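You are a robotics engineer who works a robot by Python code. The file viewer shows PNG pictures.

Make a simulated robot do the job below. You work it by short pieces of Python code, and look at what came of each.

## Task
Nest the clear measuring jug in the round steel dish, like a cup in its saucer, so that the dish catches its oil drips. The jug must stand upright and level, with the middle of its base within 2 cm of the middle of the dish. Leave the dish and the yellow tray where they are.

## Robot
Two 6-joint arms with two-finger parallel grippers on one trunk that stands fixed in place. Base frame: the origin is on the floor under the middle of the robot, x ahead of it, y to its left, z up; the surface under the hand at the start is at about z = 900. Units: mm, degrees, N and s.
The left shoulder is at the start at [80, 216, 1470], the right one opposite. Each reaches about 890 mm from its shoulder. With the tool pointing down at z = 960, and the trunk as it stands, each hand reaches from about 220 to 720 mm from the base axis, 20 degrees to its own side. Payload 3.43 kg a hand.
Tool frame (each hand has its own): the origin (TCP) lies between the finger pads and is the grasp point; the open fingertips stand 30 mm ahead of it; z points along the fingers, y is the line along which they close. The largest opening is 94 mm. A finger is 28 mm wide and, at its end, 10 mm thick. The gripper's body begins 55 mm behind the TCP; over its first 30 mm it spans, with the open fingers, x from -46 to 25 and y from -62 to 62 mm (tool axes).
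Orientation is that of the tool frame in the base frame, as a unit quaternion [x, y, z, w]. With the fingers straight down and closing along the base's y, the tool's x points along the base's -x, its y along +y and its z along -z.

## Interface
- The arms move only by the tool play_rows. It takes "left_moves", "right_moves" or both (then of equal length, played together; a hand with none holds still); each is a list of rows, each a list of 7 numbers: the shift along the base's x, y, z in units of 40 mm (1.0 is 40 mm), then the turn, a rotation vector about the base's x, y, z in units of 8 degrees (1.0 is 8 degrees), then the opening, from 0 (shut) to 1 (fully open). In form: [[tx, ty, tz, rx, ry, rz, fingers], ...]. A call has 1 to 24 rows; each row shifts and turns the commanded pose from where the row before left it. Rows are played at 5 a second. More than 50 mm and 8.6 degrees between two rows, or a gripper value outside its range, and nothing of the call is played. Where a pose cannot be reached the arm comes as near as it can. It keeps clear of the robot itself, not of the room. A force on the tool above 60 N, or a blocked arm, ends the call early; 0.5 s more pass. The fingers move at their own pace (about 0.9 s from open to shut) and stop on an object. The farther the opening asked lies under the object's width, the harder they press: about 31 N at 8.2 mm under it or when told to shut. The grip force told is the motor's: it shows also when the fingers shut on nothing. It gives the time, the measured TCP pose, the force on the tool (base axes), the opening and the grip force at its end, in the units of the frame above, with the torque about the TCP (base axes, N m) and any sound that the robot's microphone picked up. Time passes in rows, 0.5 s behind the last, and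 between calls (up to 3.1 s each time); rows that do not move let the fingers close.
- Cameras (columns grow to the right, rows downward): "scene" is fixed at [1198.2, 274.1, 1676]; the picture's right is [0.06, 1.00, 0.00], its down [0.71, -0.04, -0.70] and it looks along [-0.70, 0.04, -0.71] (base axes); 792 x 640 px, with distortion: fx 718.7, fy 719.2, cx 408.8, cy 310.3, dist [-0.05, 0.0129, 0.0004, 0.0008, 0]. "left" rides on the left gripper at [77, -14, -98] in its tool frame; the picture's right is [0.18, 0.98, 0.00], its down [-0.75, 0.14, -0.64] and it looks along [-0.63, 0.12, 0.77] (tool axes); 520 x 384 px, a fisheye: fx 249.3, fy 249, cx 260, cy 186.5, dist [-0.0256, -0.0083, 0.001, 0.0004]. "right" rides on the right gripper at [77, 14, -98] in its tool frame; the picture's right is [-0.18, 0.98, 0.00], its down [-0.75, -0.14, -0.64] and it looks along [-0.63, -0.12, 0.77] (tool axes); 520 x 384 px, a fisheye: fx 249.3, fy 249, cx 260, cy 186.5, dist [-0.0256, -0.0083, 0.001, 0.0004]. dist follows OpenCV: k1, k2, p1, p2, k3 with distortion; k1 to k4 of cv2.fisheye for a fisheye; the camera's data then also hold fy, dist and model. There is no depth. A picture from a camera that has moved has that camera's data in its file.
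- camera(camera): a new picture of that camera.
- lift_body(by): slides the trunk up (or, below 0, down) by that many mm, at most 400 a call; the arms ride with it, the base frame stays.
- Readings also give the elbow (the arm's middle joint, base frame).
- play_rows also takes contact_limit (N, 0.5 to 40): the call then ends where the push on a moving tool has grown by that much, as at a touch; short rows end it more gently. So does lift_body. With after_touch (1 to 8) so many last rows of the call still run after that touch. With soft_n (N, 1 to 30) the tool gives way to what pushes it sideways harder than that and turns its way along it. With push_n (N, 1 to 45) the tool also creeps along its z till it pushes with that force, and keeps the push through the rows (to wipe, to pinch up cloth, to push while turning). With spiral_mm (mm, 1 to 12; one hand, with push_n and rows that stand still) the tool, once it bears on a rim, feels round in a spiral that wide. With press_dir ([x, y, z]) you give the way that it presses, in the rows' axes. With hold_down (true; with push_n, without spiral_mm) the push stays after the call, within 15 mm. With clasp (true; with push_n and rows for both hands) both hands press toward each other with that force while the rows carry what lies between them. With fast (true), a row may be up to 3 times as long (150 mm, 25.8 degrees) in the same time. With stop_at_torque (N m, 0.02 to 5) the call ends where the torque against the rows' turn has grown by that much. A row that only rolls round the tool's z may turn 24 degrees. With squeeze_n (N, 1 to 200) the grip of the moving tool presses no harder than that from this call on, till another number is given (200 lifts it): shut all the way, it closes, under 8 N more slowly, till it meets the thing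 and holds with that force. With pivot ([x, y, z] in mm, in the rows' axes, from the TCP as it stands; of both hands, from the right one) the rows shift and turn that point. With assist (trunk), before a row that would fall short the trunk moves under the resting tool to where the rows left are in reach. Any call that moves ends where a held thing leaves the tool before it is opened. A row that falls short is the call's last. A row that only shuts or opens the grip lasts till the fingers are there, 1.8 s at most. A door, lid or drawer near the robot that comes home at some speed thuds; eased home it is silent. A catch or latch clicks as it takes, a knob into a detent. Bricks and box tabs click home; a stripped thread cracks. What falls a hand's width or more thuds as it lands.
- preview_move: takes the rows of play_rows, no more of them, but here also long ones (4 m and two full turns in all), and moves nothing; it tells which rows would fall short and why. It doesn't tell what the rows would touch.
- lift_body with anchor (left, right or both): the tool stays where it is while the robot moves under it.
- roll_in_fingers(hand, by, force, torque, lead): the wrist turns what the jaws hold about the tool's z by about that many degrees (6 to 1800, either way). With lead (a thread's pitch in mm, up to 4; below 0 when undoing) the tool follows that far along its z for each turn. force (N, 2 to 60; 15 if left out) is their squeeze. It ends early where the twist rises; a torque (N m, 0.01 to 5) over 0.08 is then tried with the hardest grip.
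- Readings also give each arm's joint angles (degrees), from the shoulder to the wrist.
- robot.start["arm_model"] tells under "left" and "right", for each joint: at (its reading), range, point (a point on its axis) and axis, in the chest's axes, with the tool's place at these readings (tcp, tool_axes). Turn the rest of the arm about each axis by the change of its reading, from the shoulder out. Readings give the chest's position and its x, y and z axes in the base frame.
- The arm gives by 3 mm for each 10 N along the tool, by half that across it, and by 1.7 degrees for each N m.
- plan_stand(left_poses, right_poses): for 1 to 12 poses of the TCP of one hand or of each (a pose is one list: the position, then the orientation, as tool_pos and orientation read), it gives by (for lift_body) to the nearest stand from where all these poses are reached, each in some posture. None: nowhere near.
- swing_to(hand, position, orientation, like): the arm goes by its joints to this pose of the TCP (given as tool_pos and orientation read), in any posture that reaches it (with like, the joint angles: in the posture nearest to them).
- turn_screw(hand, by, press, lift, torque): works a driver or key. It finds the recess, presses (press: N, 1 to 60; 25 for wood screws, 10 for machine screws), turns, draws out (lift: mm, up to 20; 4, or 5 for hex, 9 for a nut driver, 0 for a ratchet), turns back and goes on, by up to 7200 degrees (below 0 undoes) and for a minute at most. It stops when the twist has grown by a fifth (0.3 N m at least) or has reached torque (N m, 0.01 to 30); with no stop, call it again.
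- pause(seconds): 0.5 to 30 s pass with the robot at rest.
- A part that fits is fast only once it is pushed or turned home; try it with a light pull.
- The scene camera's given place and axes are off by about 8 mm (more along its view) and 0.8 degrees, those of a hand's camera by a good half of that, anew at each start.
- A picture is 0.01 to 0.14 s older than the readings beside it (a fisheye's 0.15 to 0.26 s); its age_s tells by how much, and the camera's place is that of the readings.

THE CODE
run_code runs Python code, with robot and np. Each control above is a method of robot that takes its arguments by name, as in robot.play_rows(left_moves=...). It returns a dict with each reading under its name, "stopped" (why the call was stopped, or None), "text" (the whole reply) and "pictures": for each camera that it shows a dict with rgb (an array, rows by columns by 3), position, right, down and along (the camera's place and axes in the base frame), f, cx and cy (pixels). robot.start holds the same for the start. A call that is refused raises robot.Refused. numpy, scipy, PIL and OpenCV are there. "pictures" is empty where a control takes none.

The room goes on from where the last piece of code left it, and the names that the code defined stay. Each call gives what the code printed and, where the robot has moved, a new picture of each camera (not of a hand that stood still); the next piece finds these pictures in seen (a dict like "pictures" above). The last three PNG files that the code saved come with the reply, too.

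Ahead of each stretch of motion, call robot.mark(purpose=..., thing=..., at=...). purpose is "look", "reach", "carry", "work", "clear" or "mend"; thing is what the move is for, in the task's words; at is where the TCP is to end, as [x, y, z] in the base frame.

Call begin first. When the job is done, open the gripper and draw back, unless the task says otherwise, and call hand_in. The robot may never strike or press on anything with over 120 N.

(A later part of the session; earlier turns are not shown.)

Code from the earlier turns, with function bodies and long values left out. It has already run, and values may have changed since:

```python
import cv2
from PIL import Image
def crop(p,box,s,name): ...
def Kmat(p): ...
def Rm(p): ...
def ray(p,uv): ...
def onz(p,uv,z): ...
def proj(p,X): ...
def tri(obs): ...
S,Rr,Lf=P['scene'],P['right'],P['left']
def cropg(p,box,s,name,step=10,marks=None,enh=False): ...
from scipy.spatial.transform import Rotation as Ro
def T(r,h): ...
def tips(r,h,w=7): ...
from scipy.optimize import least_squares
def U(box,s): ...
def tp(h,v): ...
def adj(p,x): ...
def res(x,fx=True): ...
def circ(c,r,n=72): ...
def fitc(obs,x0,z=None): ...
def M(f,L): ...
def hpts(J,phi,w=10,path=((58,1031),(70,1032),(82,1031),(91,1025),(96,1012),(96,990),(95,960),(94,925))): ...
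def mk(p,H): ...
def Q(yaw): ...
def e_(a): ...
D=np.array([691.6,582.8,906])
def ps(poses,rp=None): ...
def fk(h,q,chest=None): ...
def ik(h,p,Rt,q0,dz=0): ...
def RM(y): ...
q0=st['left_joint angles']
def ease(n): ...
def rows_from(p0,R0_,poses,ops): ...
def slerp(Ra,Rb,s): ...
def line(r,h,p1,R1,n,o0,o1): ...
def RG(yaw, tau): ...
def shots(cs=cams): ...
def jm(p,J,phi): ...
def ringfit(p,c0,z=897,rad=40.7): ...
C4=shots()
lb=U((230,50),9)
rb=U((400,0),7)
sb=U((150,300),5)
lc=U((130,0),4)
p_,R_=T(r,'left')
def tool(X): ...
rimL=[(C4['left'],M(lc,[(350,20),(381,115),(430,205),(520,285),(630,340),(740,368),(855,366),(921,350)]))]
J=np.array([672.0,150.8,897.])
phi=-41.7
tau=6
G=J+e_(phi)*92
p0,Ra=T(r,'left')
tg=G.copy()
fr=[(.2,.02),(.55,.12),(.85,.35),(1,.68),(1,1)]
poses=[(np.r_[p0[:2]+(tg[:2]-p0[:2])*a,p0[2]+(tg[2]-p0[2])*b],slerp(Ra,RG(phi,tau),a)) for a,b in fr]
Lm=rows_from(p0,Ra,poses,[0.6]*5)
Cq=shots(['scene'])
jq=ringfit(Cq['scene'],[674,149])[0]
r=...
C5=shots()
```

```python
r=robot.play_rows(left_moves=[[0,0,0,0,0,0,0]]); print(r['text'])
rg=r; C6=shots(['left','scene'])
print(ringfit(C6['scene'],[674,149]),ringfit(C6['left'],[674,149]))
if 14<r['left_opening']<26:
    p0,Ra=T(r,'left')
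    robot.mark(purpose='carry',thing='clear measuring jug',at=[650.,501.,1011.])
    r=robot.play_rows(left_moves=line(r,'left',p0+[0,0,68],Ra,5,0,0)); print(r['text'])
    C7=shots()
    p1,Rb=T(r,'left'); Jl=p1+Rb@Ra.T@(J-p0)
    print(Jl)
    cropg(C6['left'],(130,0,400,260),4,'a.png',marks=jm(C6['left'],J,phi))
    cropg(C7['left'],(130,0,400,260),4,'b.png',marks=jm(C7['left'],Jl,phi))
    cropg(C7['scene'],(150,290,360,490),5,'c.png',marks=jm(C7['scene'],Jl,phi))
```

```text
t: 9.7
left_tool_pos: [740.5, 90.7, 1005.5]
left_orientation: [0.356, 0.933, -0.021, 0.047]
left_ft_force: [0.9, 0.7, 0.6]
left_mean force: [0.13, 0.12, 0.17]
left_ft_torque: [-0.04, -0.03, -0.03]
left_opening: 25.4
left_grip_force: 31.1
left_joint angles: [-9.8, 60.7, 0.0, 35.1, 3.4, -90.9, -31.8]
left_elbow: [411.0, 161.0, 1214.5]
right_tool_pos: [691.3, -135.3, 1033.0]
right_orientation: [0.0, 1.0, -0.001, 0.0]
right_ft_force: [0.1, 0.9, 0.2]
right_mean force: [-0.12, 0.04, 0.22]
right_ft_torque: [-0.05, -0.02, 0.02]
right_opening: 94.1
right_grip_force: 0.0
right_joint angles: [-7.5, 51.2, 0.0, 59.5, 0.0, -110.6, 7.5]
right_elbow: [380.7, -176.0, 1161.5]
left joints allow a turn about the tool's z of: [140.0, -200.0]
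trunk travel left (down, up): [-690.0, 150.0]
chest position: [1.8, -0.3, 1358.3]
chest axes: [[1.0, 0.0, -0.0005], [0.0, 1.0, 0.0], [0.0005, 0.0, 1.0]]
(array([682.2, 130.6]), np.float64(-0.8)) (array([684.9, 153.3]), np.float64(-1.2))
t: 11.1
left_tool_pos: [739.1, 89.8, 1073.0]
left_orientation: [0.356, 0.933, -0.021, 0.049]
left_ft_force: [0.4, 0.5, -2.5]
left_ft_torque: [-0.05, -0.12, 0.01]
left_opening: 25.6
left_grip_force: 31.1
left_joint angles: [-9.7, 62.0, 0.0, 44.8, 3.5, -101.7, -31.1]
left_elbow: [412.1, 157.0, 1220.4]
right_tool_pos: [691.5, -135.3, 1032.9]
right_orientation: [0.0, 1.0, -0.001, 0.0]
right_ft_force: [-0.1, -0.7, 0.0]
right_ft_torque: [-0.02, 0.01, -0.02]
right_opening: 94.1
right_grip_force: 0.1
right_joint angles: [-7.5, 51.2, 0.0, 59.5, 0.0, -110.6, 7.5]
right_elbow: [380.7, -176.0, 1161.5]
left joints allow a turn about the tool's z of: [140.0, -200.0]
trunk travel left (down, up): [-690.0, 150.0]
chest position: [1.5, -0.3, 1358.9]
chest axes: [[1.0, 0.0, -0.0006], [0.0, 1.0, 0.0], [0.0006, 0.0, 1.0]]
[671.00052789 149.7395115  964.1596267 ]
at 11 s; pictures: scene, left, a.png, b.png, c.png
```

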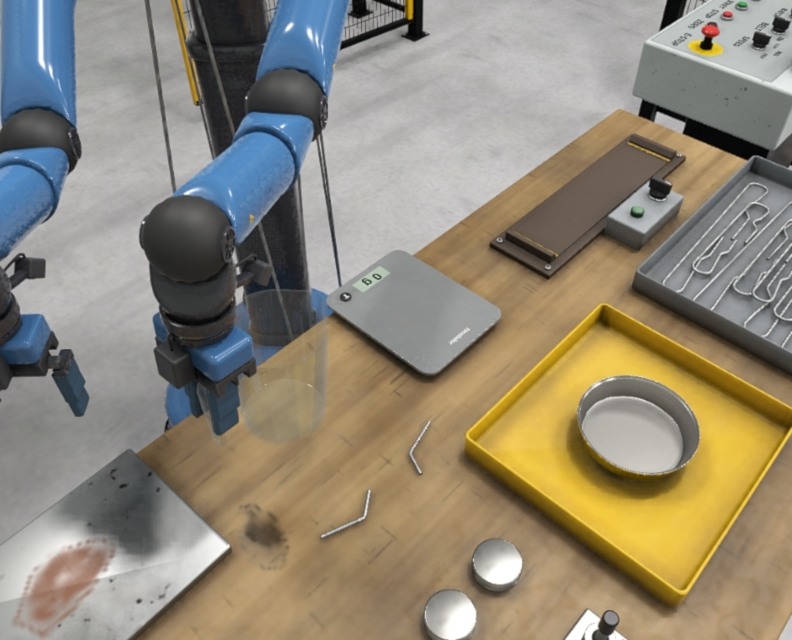

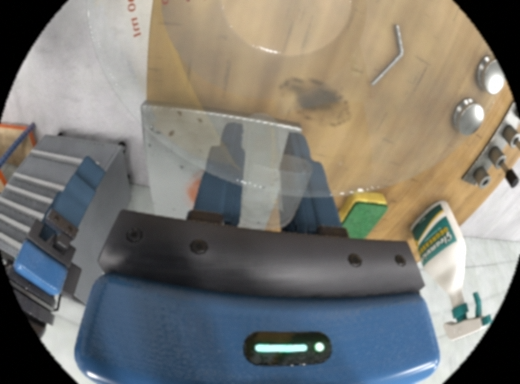

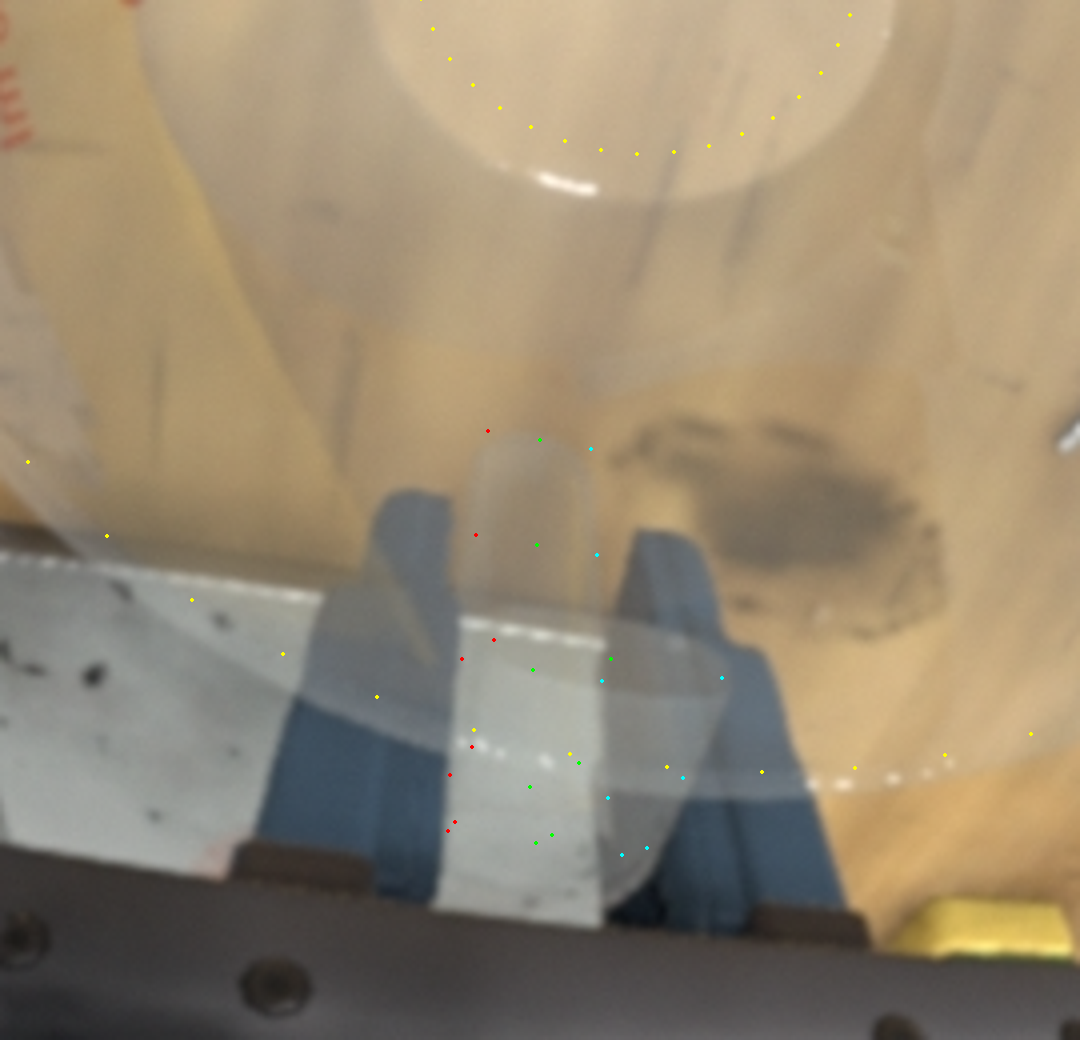

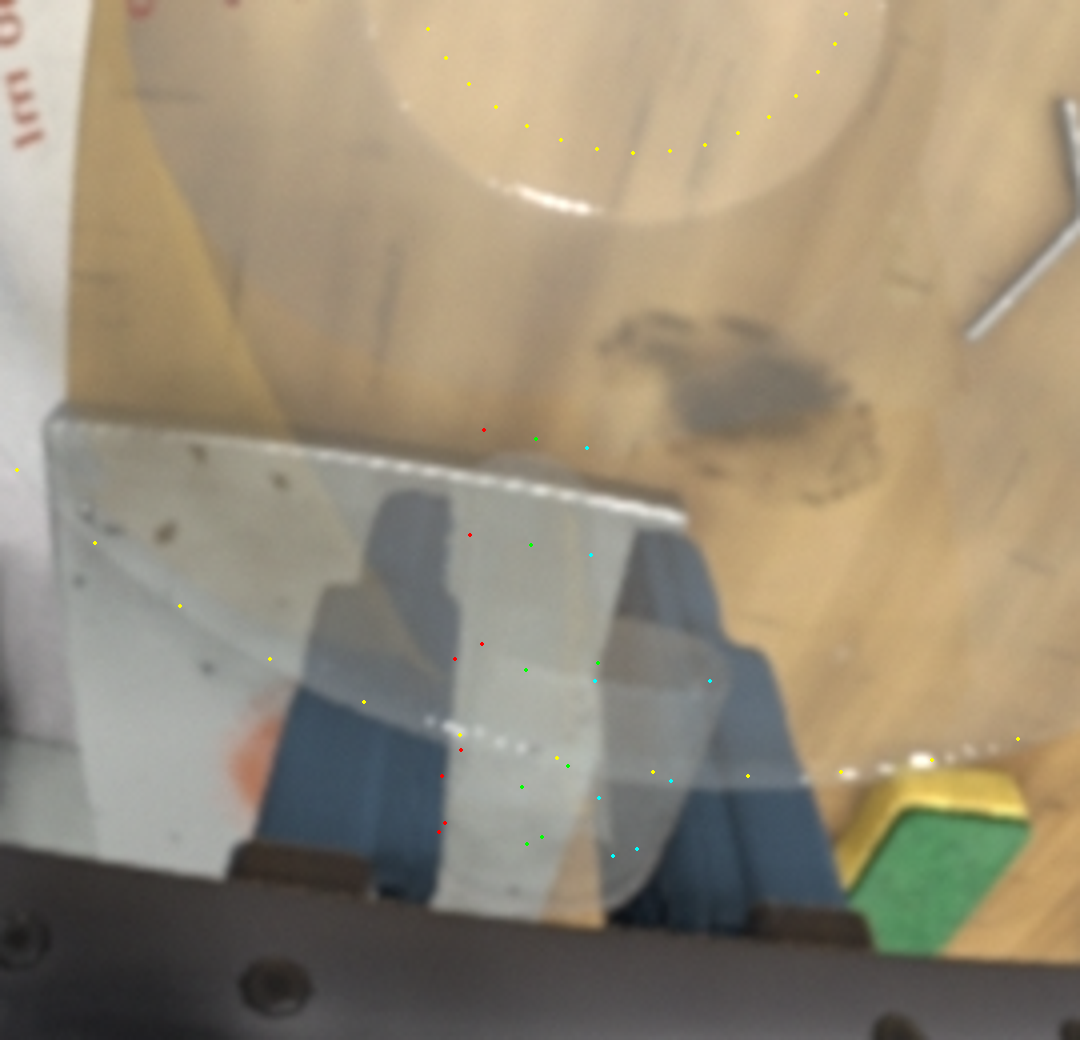

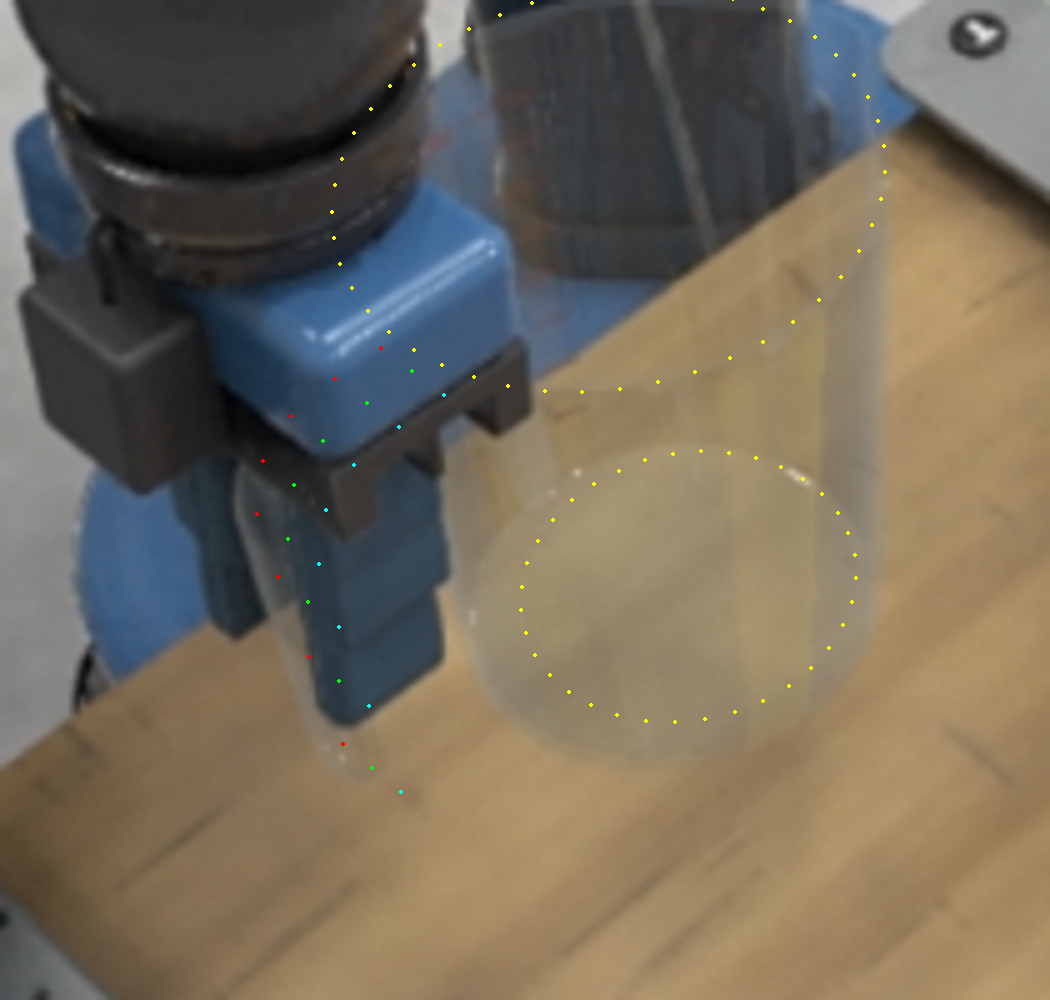

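```python
lc=U((130,0),4); sc7=U((150,290),5)
disc5=M(lc,[(372,5),(390,60),(440,120),(530,170),(600,188),(680,196),(770,172),(850,105),(888,20)])
print('disc at rest',fitc([(C5['left'],disc5)],[672,150,901,48],901))
rim5=M(lc,[(435,715),(487,735),(533,748),(745,775),(815,773),(848,769),(895,761),(954,752)])
X=onz(C5['left'],rim5,1042);print(np.hypot(*(X[:,:2]-J[:2]).T).round(1))
disc7=M(lc,[(372,30),(404,105),(450,152),(495,184),(555,202),(640,225),(720,213),(800,167),(860,90),(884,10)])
rim7=M(lc,[(430,720),(480,733),(523,748),(848,773),(885,768),(921,761),(968,750)])
rimS=M(sc7,[(545,391),(620,390),(700,368),(790,322),(860,250),(886,175)])
def jugpose(x,Jn,ph):
    e=e_(ph);t=np.array([-e[1],e[0],0]);piv=Jn+e*92+[0,0,125]
    Rj=Ro.from_rotvec(np.radians(-x[0]*t+x[1]*e)).as_matrix()   # x0>0: far side sinks
    return piv+Rj@(Jn-piv)+x[2]*e+x[3]*t+[0,0,x[4]],Rj
def circres(p,uv,c,n,rad):
    d=ray(p,uv);o=p['position'];X=o+d*(((c-o)@n)/(d@n))[:,None];return np.linalg.norm(X-c,axis=1)-rad
def fitjug(obs,Jn,ph):
    def f(x):
        b,Rj=jugpose(x,Jn,ph);n=Rj[:,2];r_=[]
        for p,uv,h,rad in obs: r_+=list(circres(p,uv,b+n*h,n,rad)/0.7)
        return np.r_[r_,x[1]/1.5,x[2:]/1.5]
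    s=least_squares(f,np.zeros(5));b,Rj=jugpose(s.x,Jn,ph);return s.x.round(2),b.round(1),Rj[:,2].round(3),round(s.cost,1)
print(fitjug([(C5['left'],disc5,4,48.5),(C5['left'],rim5,145,59)],J,phi))
print(fitjug([(C7['left'],disc7,4,48.5),(C7['left'],rim7,145,59)],Jl,phi))
print(fitjug([(C7['left'],disc7,4,48.5),(C7['left'],rim7,145,59),(C7['scene'],rimS,145,59)],Jl,phi))
```

```text
disc at rest (array([671.5, 151.4, 901. ,  48.6]), np.float64(0.6))
[57.9 58.4 58.6 59.1 59.2 59.  58.8 59. ]
(array([-0.03, -0.26, -0.56,  0.76,  0.18]), array([671.7, 151.4, 897.2]), array([0.003, 0.003, 1.   ]), np.float64(4.6))
(array([ 2.28, -0.32,  1.12,  1.16,  0.76]), array([675.9, 146. , 961.4]), array([-0.026,  0.031,  0.999]), np.float64(6.6))
(array([ 2.33,  0.5 ,  0.77, -0.76,  1.35]), array([675.6, 146.1, 961.9]), array([-0.036,  0.021,  0.999]), np.float64(10.6))
at 11 s; pictures: none, as the robot has not moved
```

```python
p0,Ra=T(r,'left')
bt=Ra.T@(np.array([675.8,146,961.6])-p0); print(bt)
aD=-112.;tauD=3.6
Rt=RG(aD,tauD); pt=np.array([691.6,582.8,964])-Rt@bt; print(pt)
sh=np.array([81,215.3]); 
def pol(p): v=p[:2]-sh; return np.hypot(*v),np.arctan2(v[1],v[0])
(ra0,a0),(ra1,a1)=pol(p0),pol(pt)
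n=15;poses=[]
for s in ease(n):
    rr=ra0+(ra1-ra0)*s;aa=a0+(a1-a0)*s
    z=p0[2]+(pt[2]-p0[2])*s+6*np.sin(np.pi*s)
    poses.append((np.r_[sh+rr*np.array([np.cos(aa),np.sin(aa)]),z],RG(phi+(aD-phi)*s,6+(tauD-6)*min(1,2*s))))
Lm=rows_from(p0,Ra,poses,[0]*n)
print(np.abs(Lm).max(0))
pv=robot.preview_move(left_moves=Lm+[[0,0,-1.5,0,0,0,0]])['text'];print(pv)
if 'every row is in reach' in pv:
    robot.mark(purpose='carry',thing='clear measuring jug',at=[float(pt[0]),float(pt[1]),float(pt[2]-61)])
    r=robot.play_rows(left_moves=Lm); print(r['text'])
    C8=shots(['left','scene'])
    p1,Rb=T(r,'left'); bb=p1+Rb@bt; print(bb)
    def dm(p): return [('red',proj(p,circ([691.6,582.8,939.4],74.7))),('lime',proj(p,circ(bb+[0,0,4],48.5))),('cyan',proj(p,circ(bb+[0,0,145],59)))]
    cropg(C8['left'],(130,0,400,260),4,'a.png',marks=dm(C8['left']))
    cropg(C8['scene'],(550,250,780,500),4,'b.png',marks=dm(C8['scene']))
```

```text
[ 96.01823968   0.20764569 101.76317867]
[ 657.90303263  499.95138241 1071.59140743]
[0.33192311 1.06581406 0.03403587 0.056412   0.02779564 0.89799464
 0.        ]
every row is in reach
t: 14.4
left_tool_pos: [658.7, 498.1, 1071.6]
left_orientation: [0.828, 0.56, -0.027, 0.017]
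left_ft_force: [0.2, -0.9, -1.6]
left_ft_torque: [-0.14, 0.04, -0.01]
left_opening: 25.6
left_grip_force: 31.2
left_joint angles: [26.8, 62.5, 0.0, 43.6, 2.4, -108.8, -138.0]
left_elbow: [382.9, 367.3, 1225.1]
right_tool_pos: [691.4, -135.1, 1032.9]
right_orientation: [0.0, 1.0, -0.001, 0.0]
right_ft_force: [0.4, 0.1, 0.7]
right_ft_torque: [-0.01, 0.01, 0.0]
right_opening: 94.1
right_grip_force: 0.2
right_joint angles: [-7.5, 51.2, 0.0, 59.5, 0.0, -110.6, 7.5]
right_elbow: [383.6, -178.0, 1161.4]
left joints allow a turn about the tool's z of: [30.0, -310.0]
trunk travel left (down, up): [-690.0, 150.0]
chest position: [1.4, 0.0, 1358.9]
chest axes: [[1.0, 0.0, -0.0005], [0.0, 1.0, -0.0002], [0.0005, 0.0002, 1.0]]
[691.94857323 581.01909258 963.92341729]
at 14 s; pictures: scene, left, a.png, b.png
```

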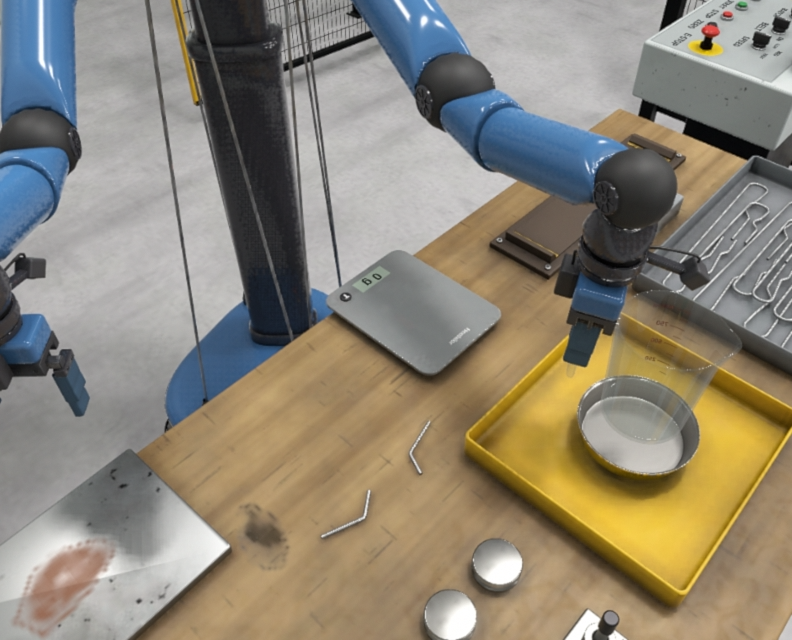

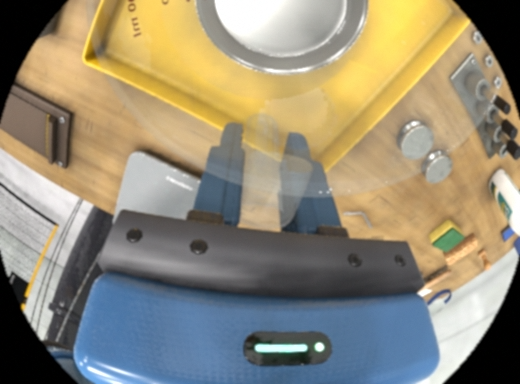

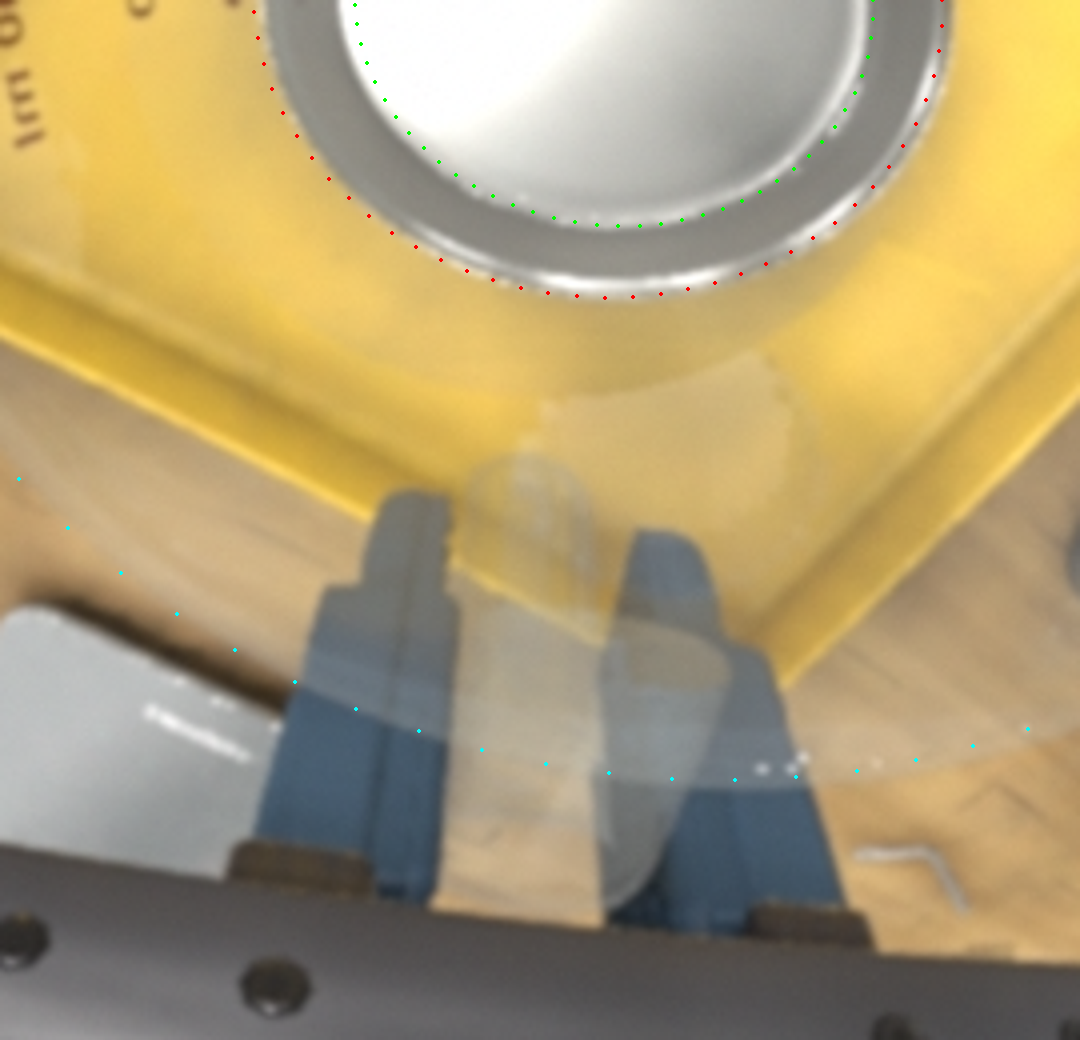

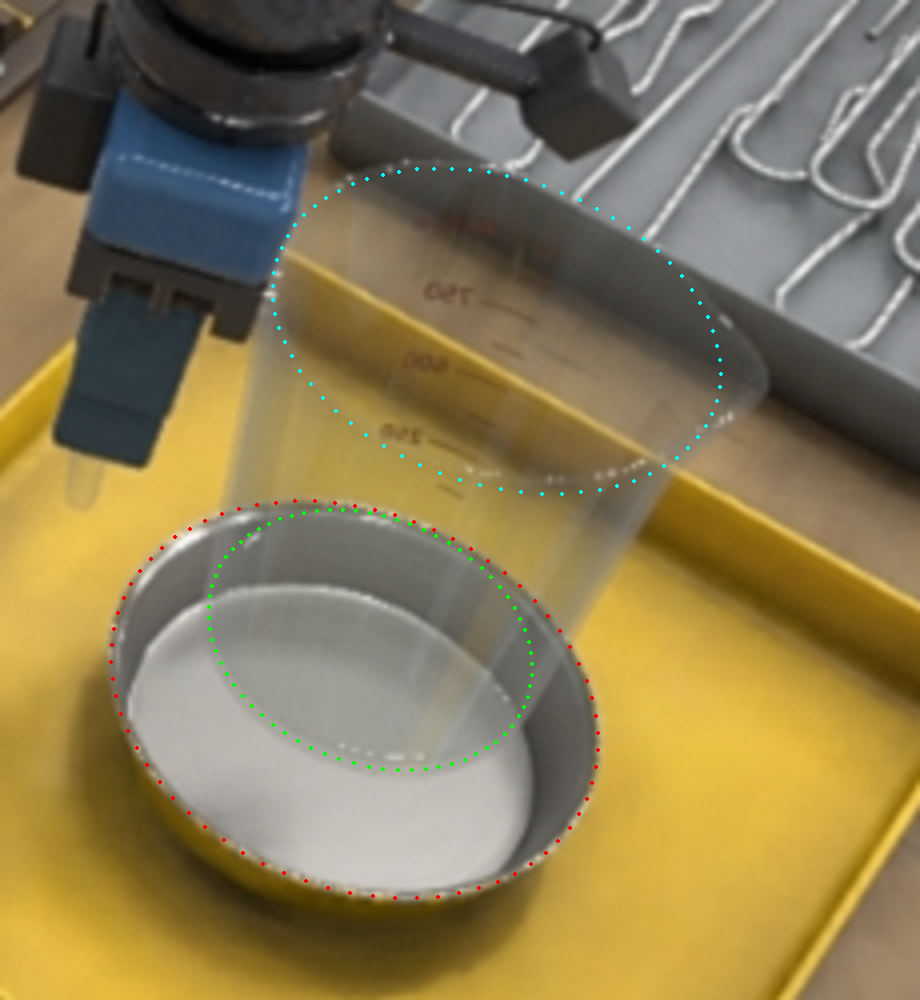

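```python
p0,Ra=T(r,'left')
robot.mark(purpose='carry',thing='clear measuring jug',at=[659.,500.,1010.])
r=robot.play_rows(left_moves=line(r,'left',p0+[0.5,0.5,-52],Ra,6,0,0)); print(r['stopped'],r['left_tool_pos'],r['left_ft_force'],r['left_ft_torque'])
if r['stopped'] is None:
    r=robot.play_rows(left_moves=[[0,0,-1.1/40,0,0,0,0]]*14,contact_limit=2.0); print(r['text'])
C9=shots(['left','scene'])
p1,Rb=T(r,'left'); bb=p1+Rb@bt; print(bb)
cropg(C9['left'],(130,0,400,260),4,'a.png',marks=dm(C9['left']))
cropg(C9['scene'],(550,250,780,500),4,'b.png',marks=dm(C9['scene']))
```

```text
None [657.3, 500.4, 1021.4] [0.1, -0.5, 4.3] [0.07, 0.0, -0.05]
t: 16.6
left_tool_pos: [657.6, 500.7, 1021.6]
left_orientation: [0.828, 0.56, -0.024, 0.015]
left_ft_force: [0.3, -0.5, 2.4]
left_ft_torque: [0.03, 0.05, 0.02]
left_opening: 25.6
left_grip_force: 30.7
left_joint angles: [26.9, 60.7, 0.0, 38.2, 2.1, -101.5, -138.3]
left_elbow: [381.8, 368.2, 1215.8]
right_tool_pos: [691.0, -133.9, 1032.1]
right_orientation: [0.0, 1.0, -0.001, 0.001]
right_ft_force: [-0.1, -0.5, 0.0]
right_ft_torque: [0.0, 0.01, -0.03]
right_opening: 94.1
right_grip_force: 0.0
right_joint angles: [-7.5, 51.2, 0.0, 59.5, 0.0, -110.6, 7.5]
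right_elbow: [383.1, -173.1, 1161.5]
left joints allow a turn about the tool's z of: [30.0, -310.0]
trunk travel left (down, up): [-690.0, 150.0]
chest position: [0.0, 0.5, 1358.0]
chest axes: [[1.0, 0.0, -0.0002], [0.0, 1.0, 0.0], [0.0002, 0.0, 1.0]]
stopped in row 1 (left hand): the force on the tool changed by as much as was asked; the commanded pose now lies on the row's line, as far along as the tool got
[691.14190703 584.33509078 914.570088  ]
at 17 s; pictures: scene, left, a.png, b.png
```

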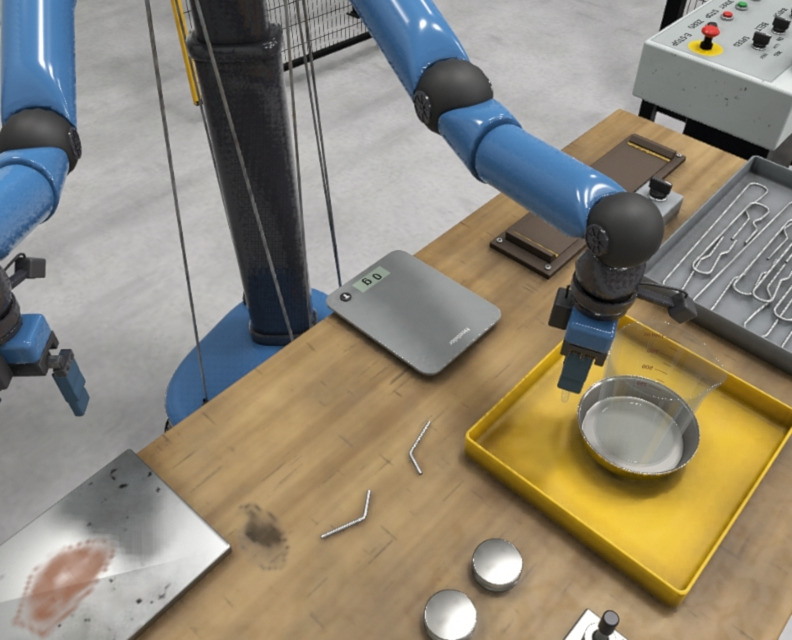

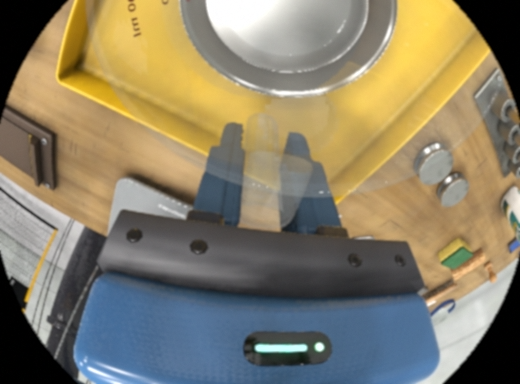

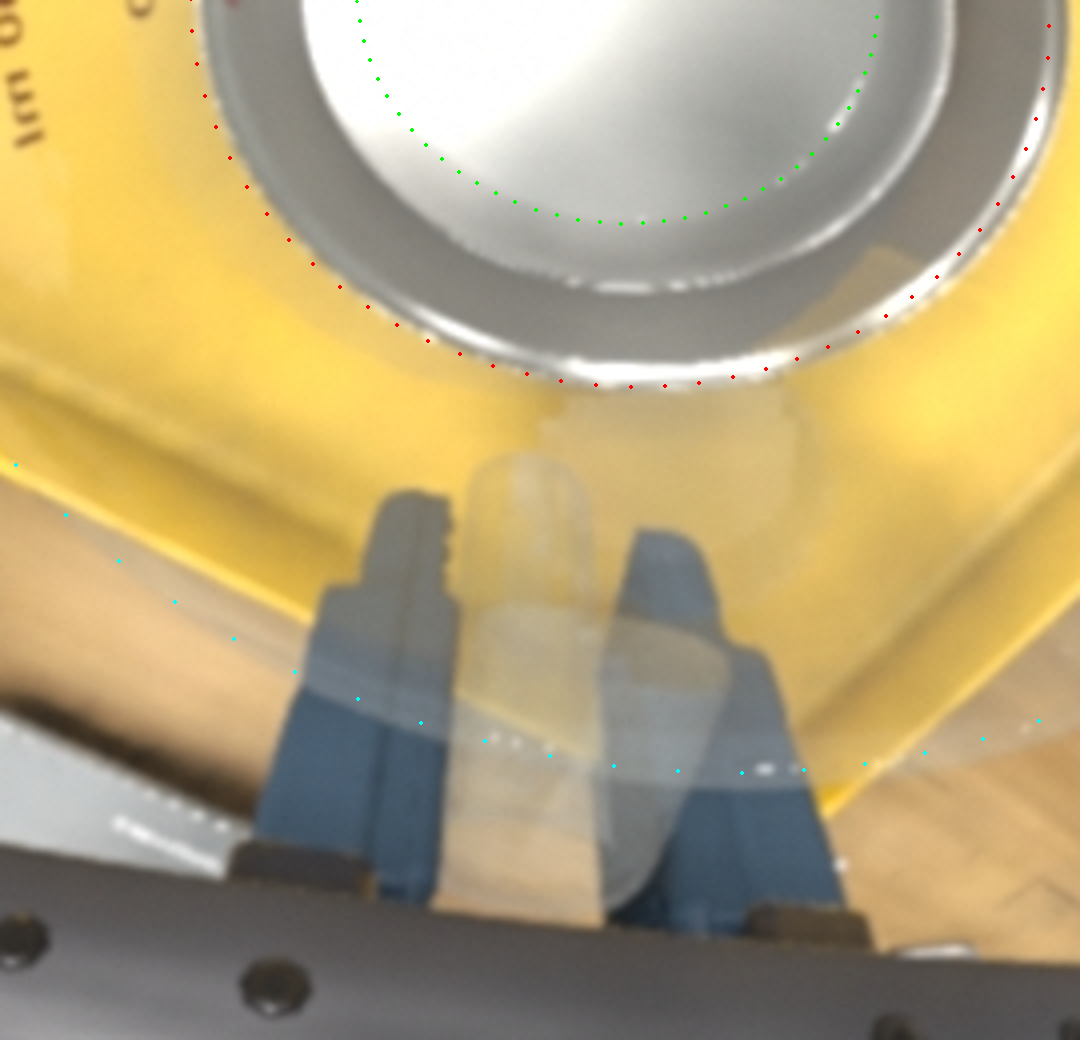

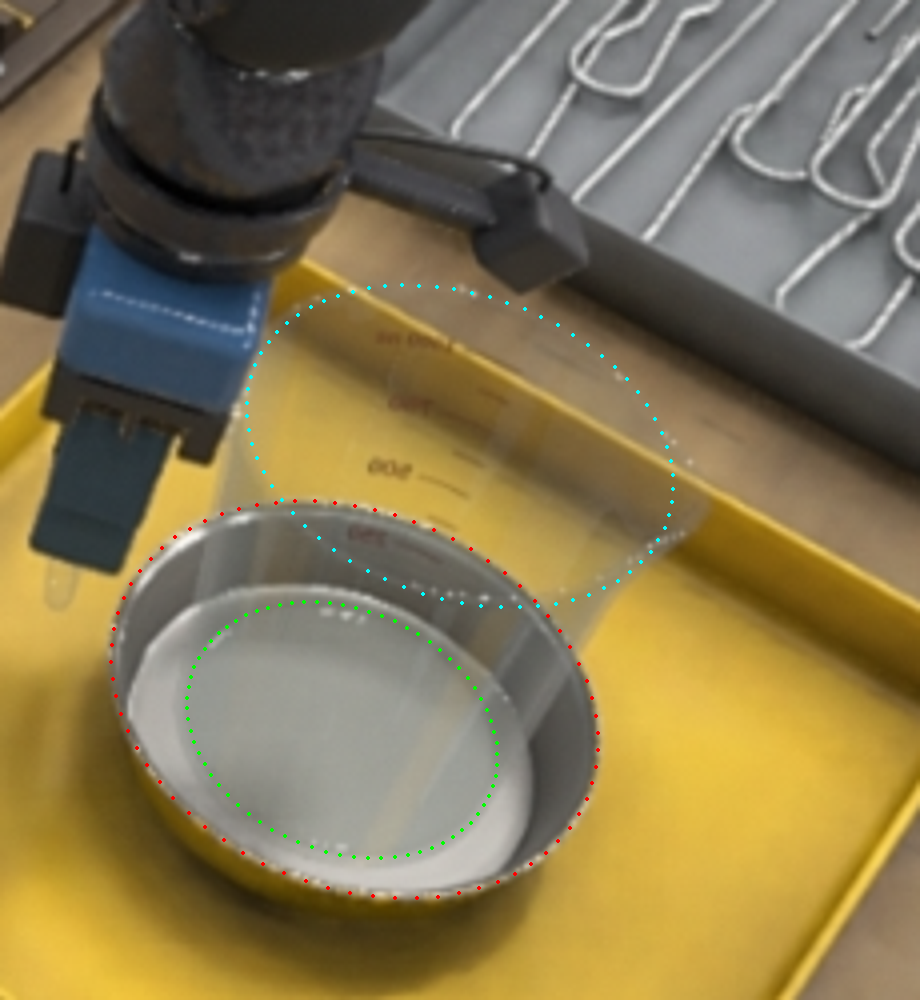

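```python
p0,Ra=T(r,'left')
eo=e_(aD)
P_=[p0,p0+eo*15+[0,0,70],p0+eo*15+[0,0,88],np.array([702.,400,1102])]
def bez(s): return (1-s)**3*P_[0]+3*(1-s)**2*s*P_[1]+3*(1-s)*s*s*P_[2]+s**3*P_[3]
ss=ease(9); poses=[(bez(s),Ra) for s in ss]
for q,_ in poses: print(((q-p0)@np.c_[eo,[-eo[1],eo[0],0],[0,0,1]]).round(1))
Lm=[[0,0,0,0,0,0,0.7]]+rows_from(p0,Ra,poses,[0.85]+[1]*8)
pv=robot.preview_move(left_moves=Lm)['text'];print(pv,np.linalg.norm(np.array(Lm)[:,:3],axis=1).max()*40)
if 'every row is in reach' in pv:
    robot.mark(purpose='clear',thing='clear measuring jug',at=[702.,400.,1102.])
    r=robot.play_rows(left_moves=Lm[:1]); print(r['left_opening'],r['left_ft_force'],r['stopped'])
    r=robot.play_rows(left_moves=Lm[1:]); print(r['text'])
    C10=shots(['left','scene'])
    cropg(C10['scene'],(550,280,780,500),5,'a.png')
    cropg(C10['scene'],(550,280,780,500),5,'b.png',marks=dm(C10['scene']))
```

```text
[1.4 0.  6.6]
[ 4.9  0.1 23.3]
[ 9.8  1.3 43.8]
[16.4  5.6 62.2]
[26.3 15.8 74.7]
[40.3 32.7 80.8]
[56.8 53.5 82. ]
[71.  71.5 81.1]
[76.7 78.9 80.4]
every row is in reach 26.577114718430543
65.8 [0.1, 0.5, -0.4] None
t: 19.8
left_tool_pos: [703.1, 399.8, 1101.0]
left_orientation: [0.828, 0.56, -0.025, 0.018]
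left_ft_force: [-0.7, -0.1, 0.2]
left_ft_torque: [0.0, -0.01, 0.03]
left_opening: 93.8
left_grip_force: 0.2
left_joint angles: [17.3, 65.2, 0.0, 43.3, 3.0, -110.6, -128.2]
left_elbow: [407.6, 317.8, 1242.0]
right_tool_pos: [691.1, -134.0, 1032.0]
right_orientation: [0.0, 1.0, -0.001, 0.0]
right_ft_force: [0.3, 0.2, -0.6]
right_ft_torque: [0.02, 0.04, 0.03]
right_opening: 94.1
right_grip_force: 0.0
right_joint angles: [-7.5, 51.2, 0.0, 59.5, 0.0, -110.6, 7.5]
right_elbow: [383.1, -173.1, 1161.5]
left joints allow a turn about the tool's z of: [40.0, -300.0]
trunk travel left (down, up): [-690.0, 150.0]
chest position: [0.3, 0.4, 1358.0]
chest axes: [[1.0, 0.0001, -0.0004], [-0.0001, 1.0, 0.0001], [0.0004, -0.0001, 1.0]]
at 20 s; pictures: scene, left, a.png, b.png
```

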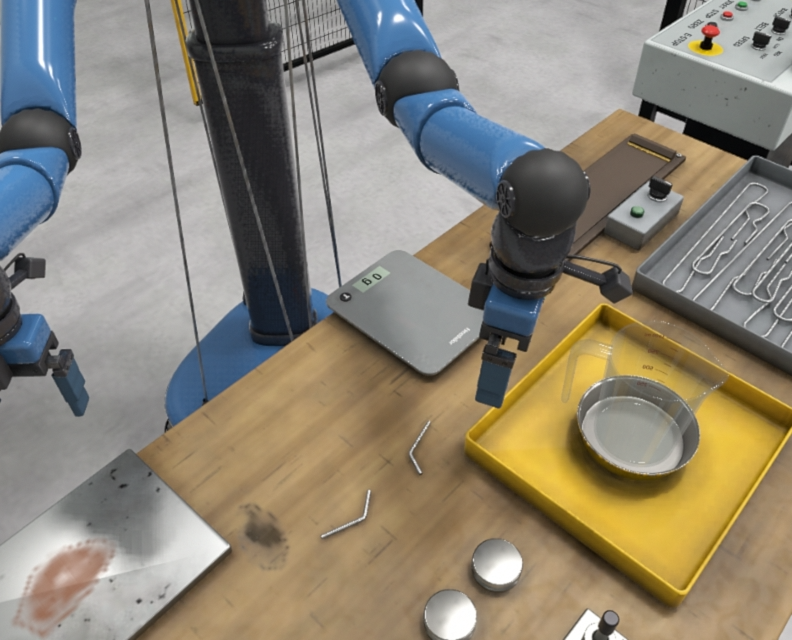

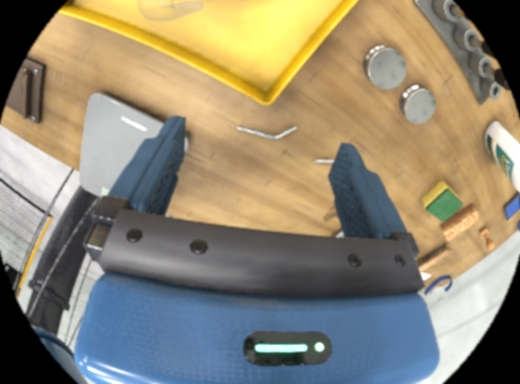

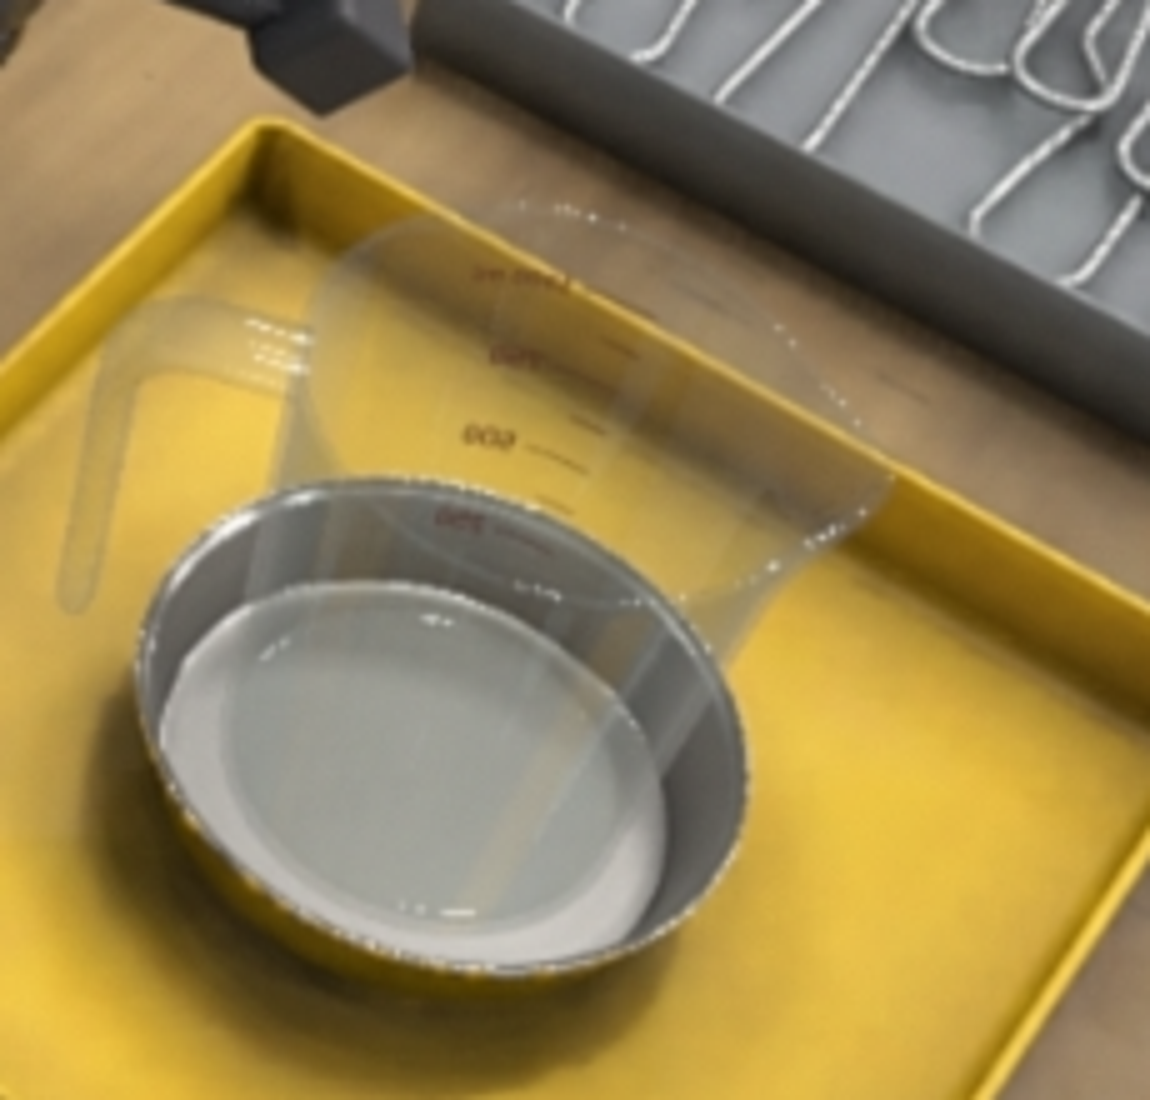

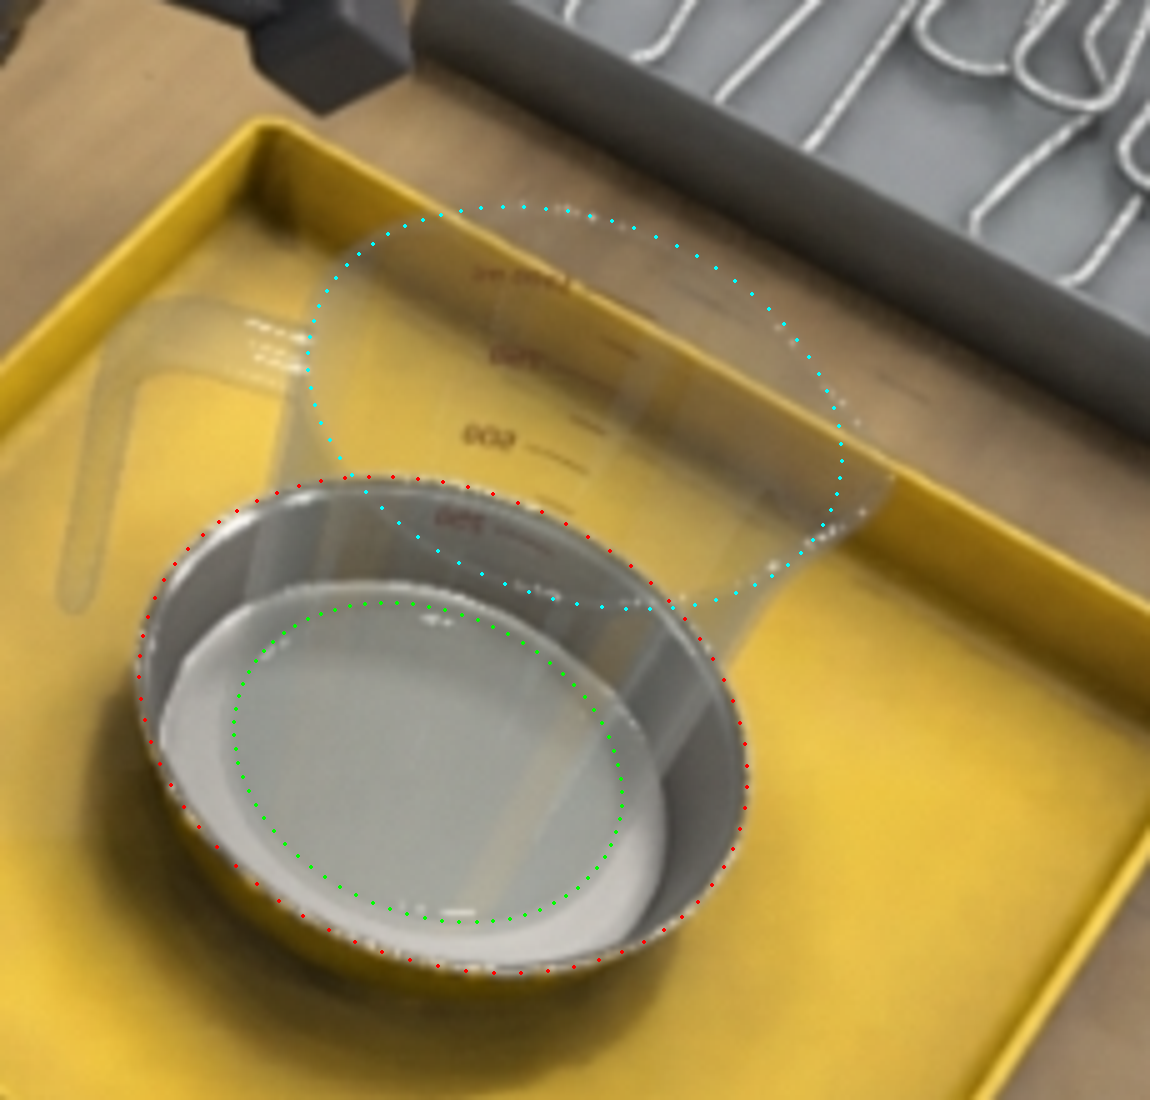

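```python
robot.pause(seconds=2)
C11=shots(['scene']);s11=C11['scene']
f=lambda p:cv2.GaussianBlur(p['rgb'].astype(float),(0,0),1)
print('change over 2 s',np.abs(f(s11)-f(C10['scene']))[300:490,550:740].max())
se=U((550,280),5)
base=M(se,[(234,740),(255,812),(320,882),(400,918),(480,925),(570,893),(618,830),(610,735),(540,655),(430,605),(300,620)])
rimE=M(se,[(310,370),(325,285),(375,240),(520,204),(570,209),(622,226),(778,328),(520,585),(550,595),(635,602),(680,598),(410,535)])
b=fitc([(s11,base)],[692,583,917,48],917)[0];t=fitc([(s11,rimE)],[692,583,1058,59],1058)[0]
print('base',b,'rim',t,'offset',np.hypot(*(b[:2]-[691.6,582.8])).round(1),'tilt',np.degrees(np.hypot(*(t[:2]-b[:2]))/141).round(1))
d=np.abs(f(s11)-f(S)).max(2)
Image.fromarray(np.clip(d*4,0,255).astype(np.uint8)).save('a.png')
```

```text
change over 2 s 26.274393356624444
base [690.3 584.5 917.   49.3] rim [ 688.7  583.9 1058.    58.5] offset 2.1 tilt 0.7
at 22 s; pictures: scene, a.png
```

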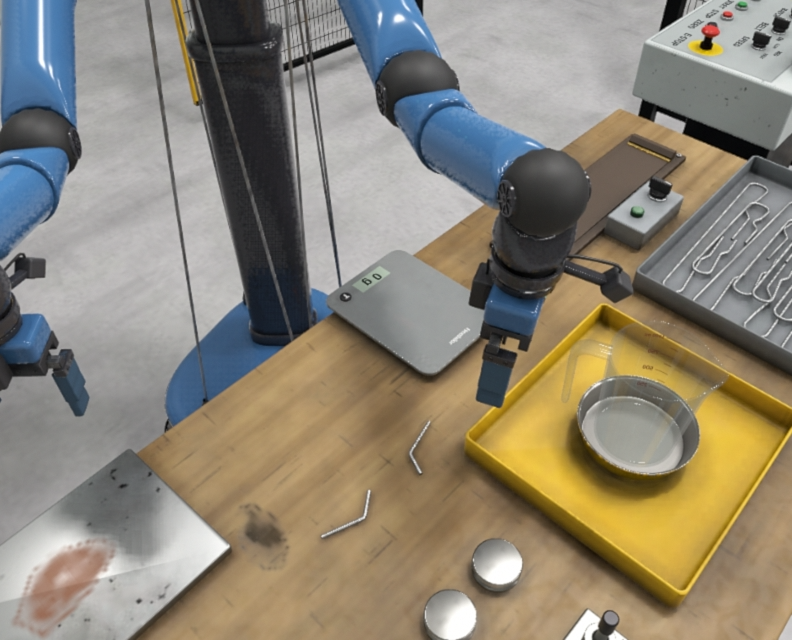

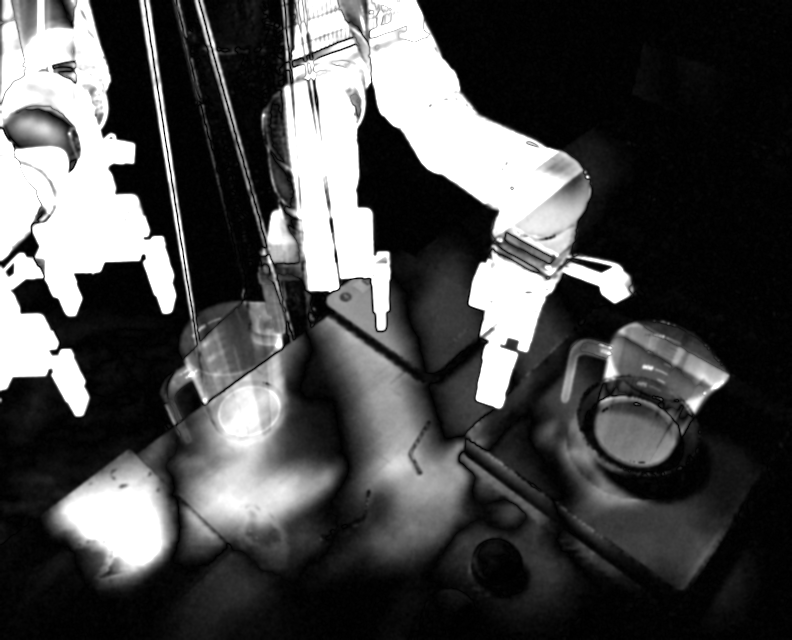

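```python
d=np.abs(f(s11)-f(C10['scene'])).max(2)
ys,xs=np.where(d[300:490,550:740]>10);print(len(xs),list(zip(xs+550,ys+300))[:40])
cropg(s11,(550,280,780,500),5,'a.png',marks=dm(s11))
```

```text
20 [(np.int64(607), np.int64(300)), (np.int64(608), np.int64(300)), (np.int64(609), np.int64(300)), (np.int64(610), np.int64(300)), (np.int64(611), np.int64(300)), (np.int64(612), np.int64(300)), (np.int64(609), np.int64(301)), (np.int64(610), np.int64(301)), (np.int64(611), np.int64(301)), (np.int64(612), np.int64(301)), (np.int64(613), np.int64(301)), (np.int64(610), np.int64(302)), (np.int64(611), np.int64(302)), (np.int64(612), np.int64(302)), (np.int64(613), np.int64(302)), (np.int64(614), np.int64(302)), (np.int64(611), np.int64(303)), (np.int64(612), np.int64(303)), (np.int64(613), np.int64(303)), (np.int64(614), np.int64(303))]
at 22 s; pictures: a.png
```

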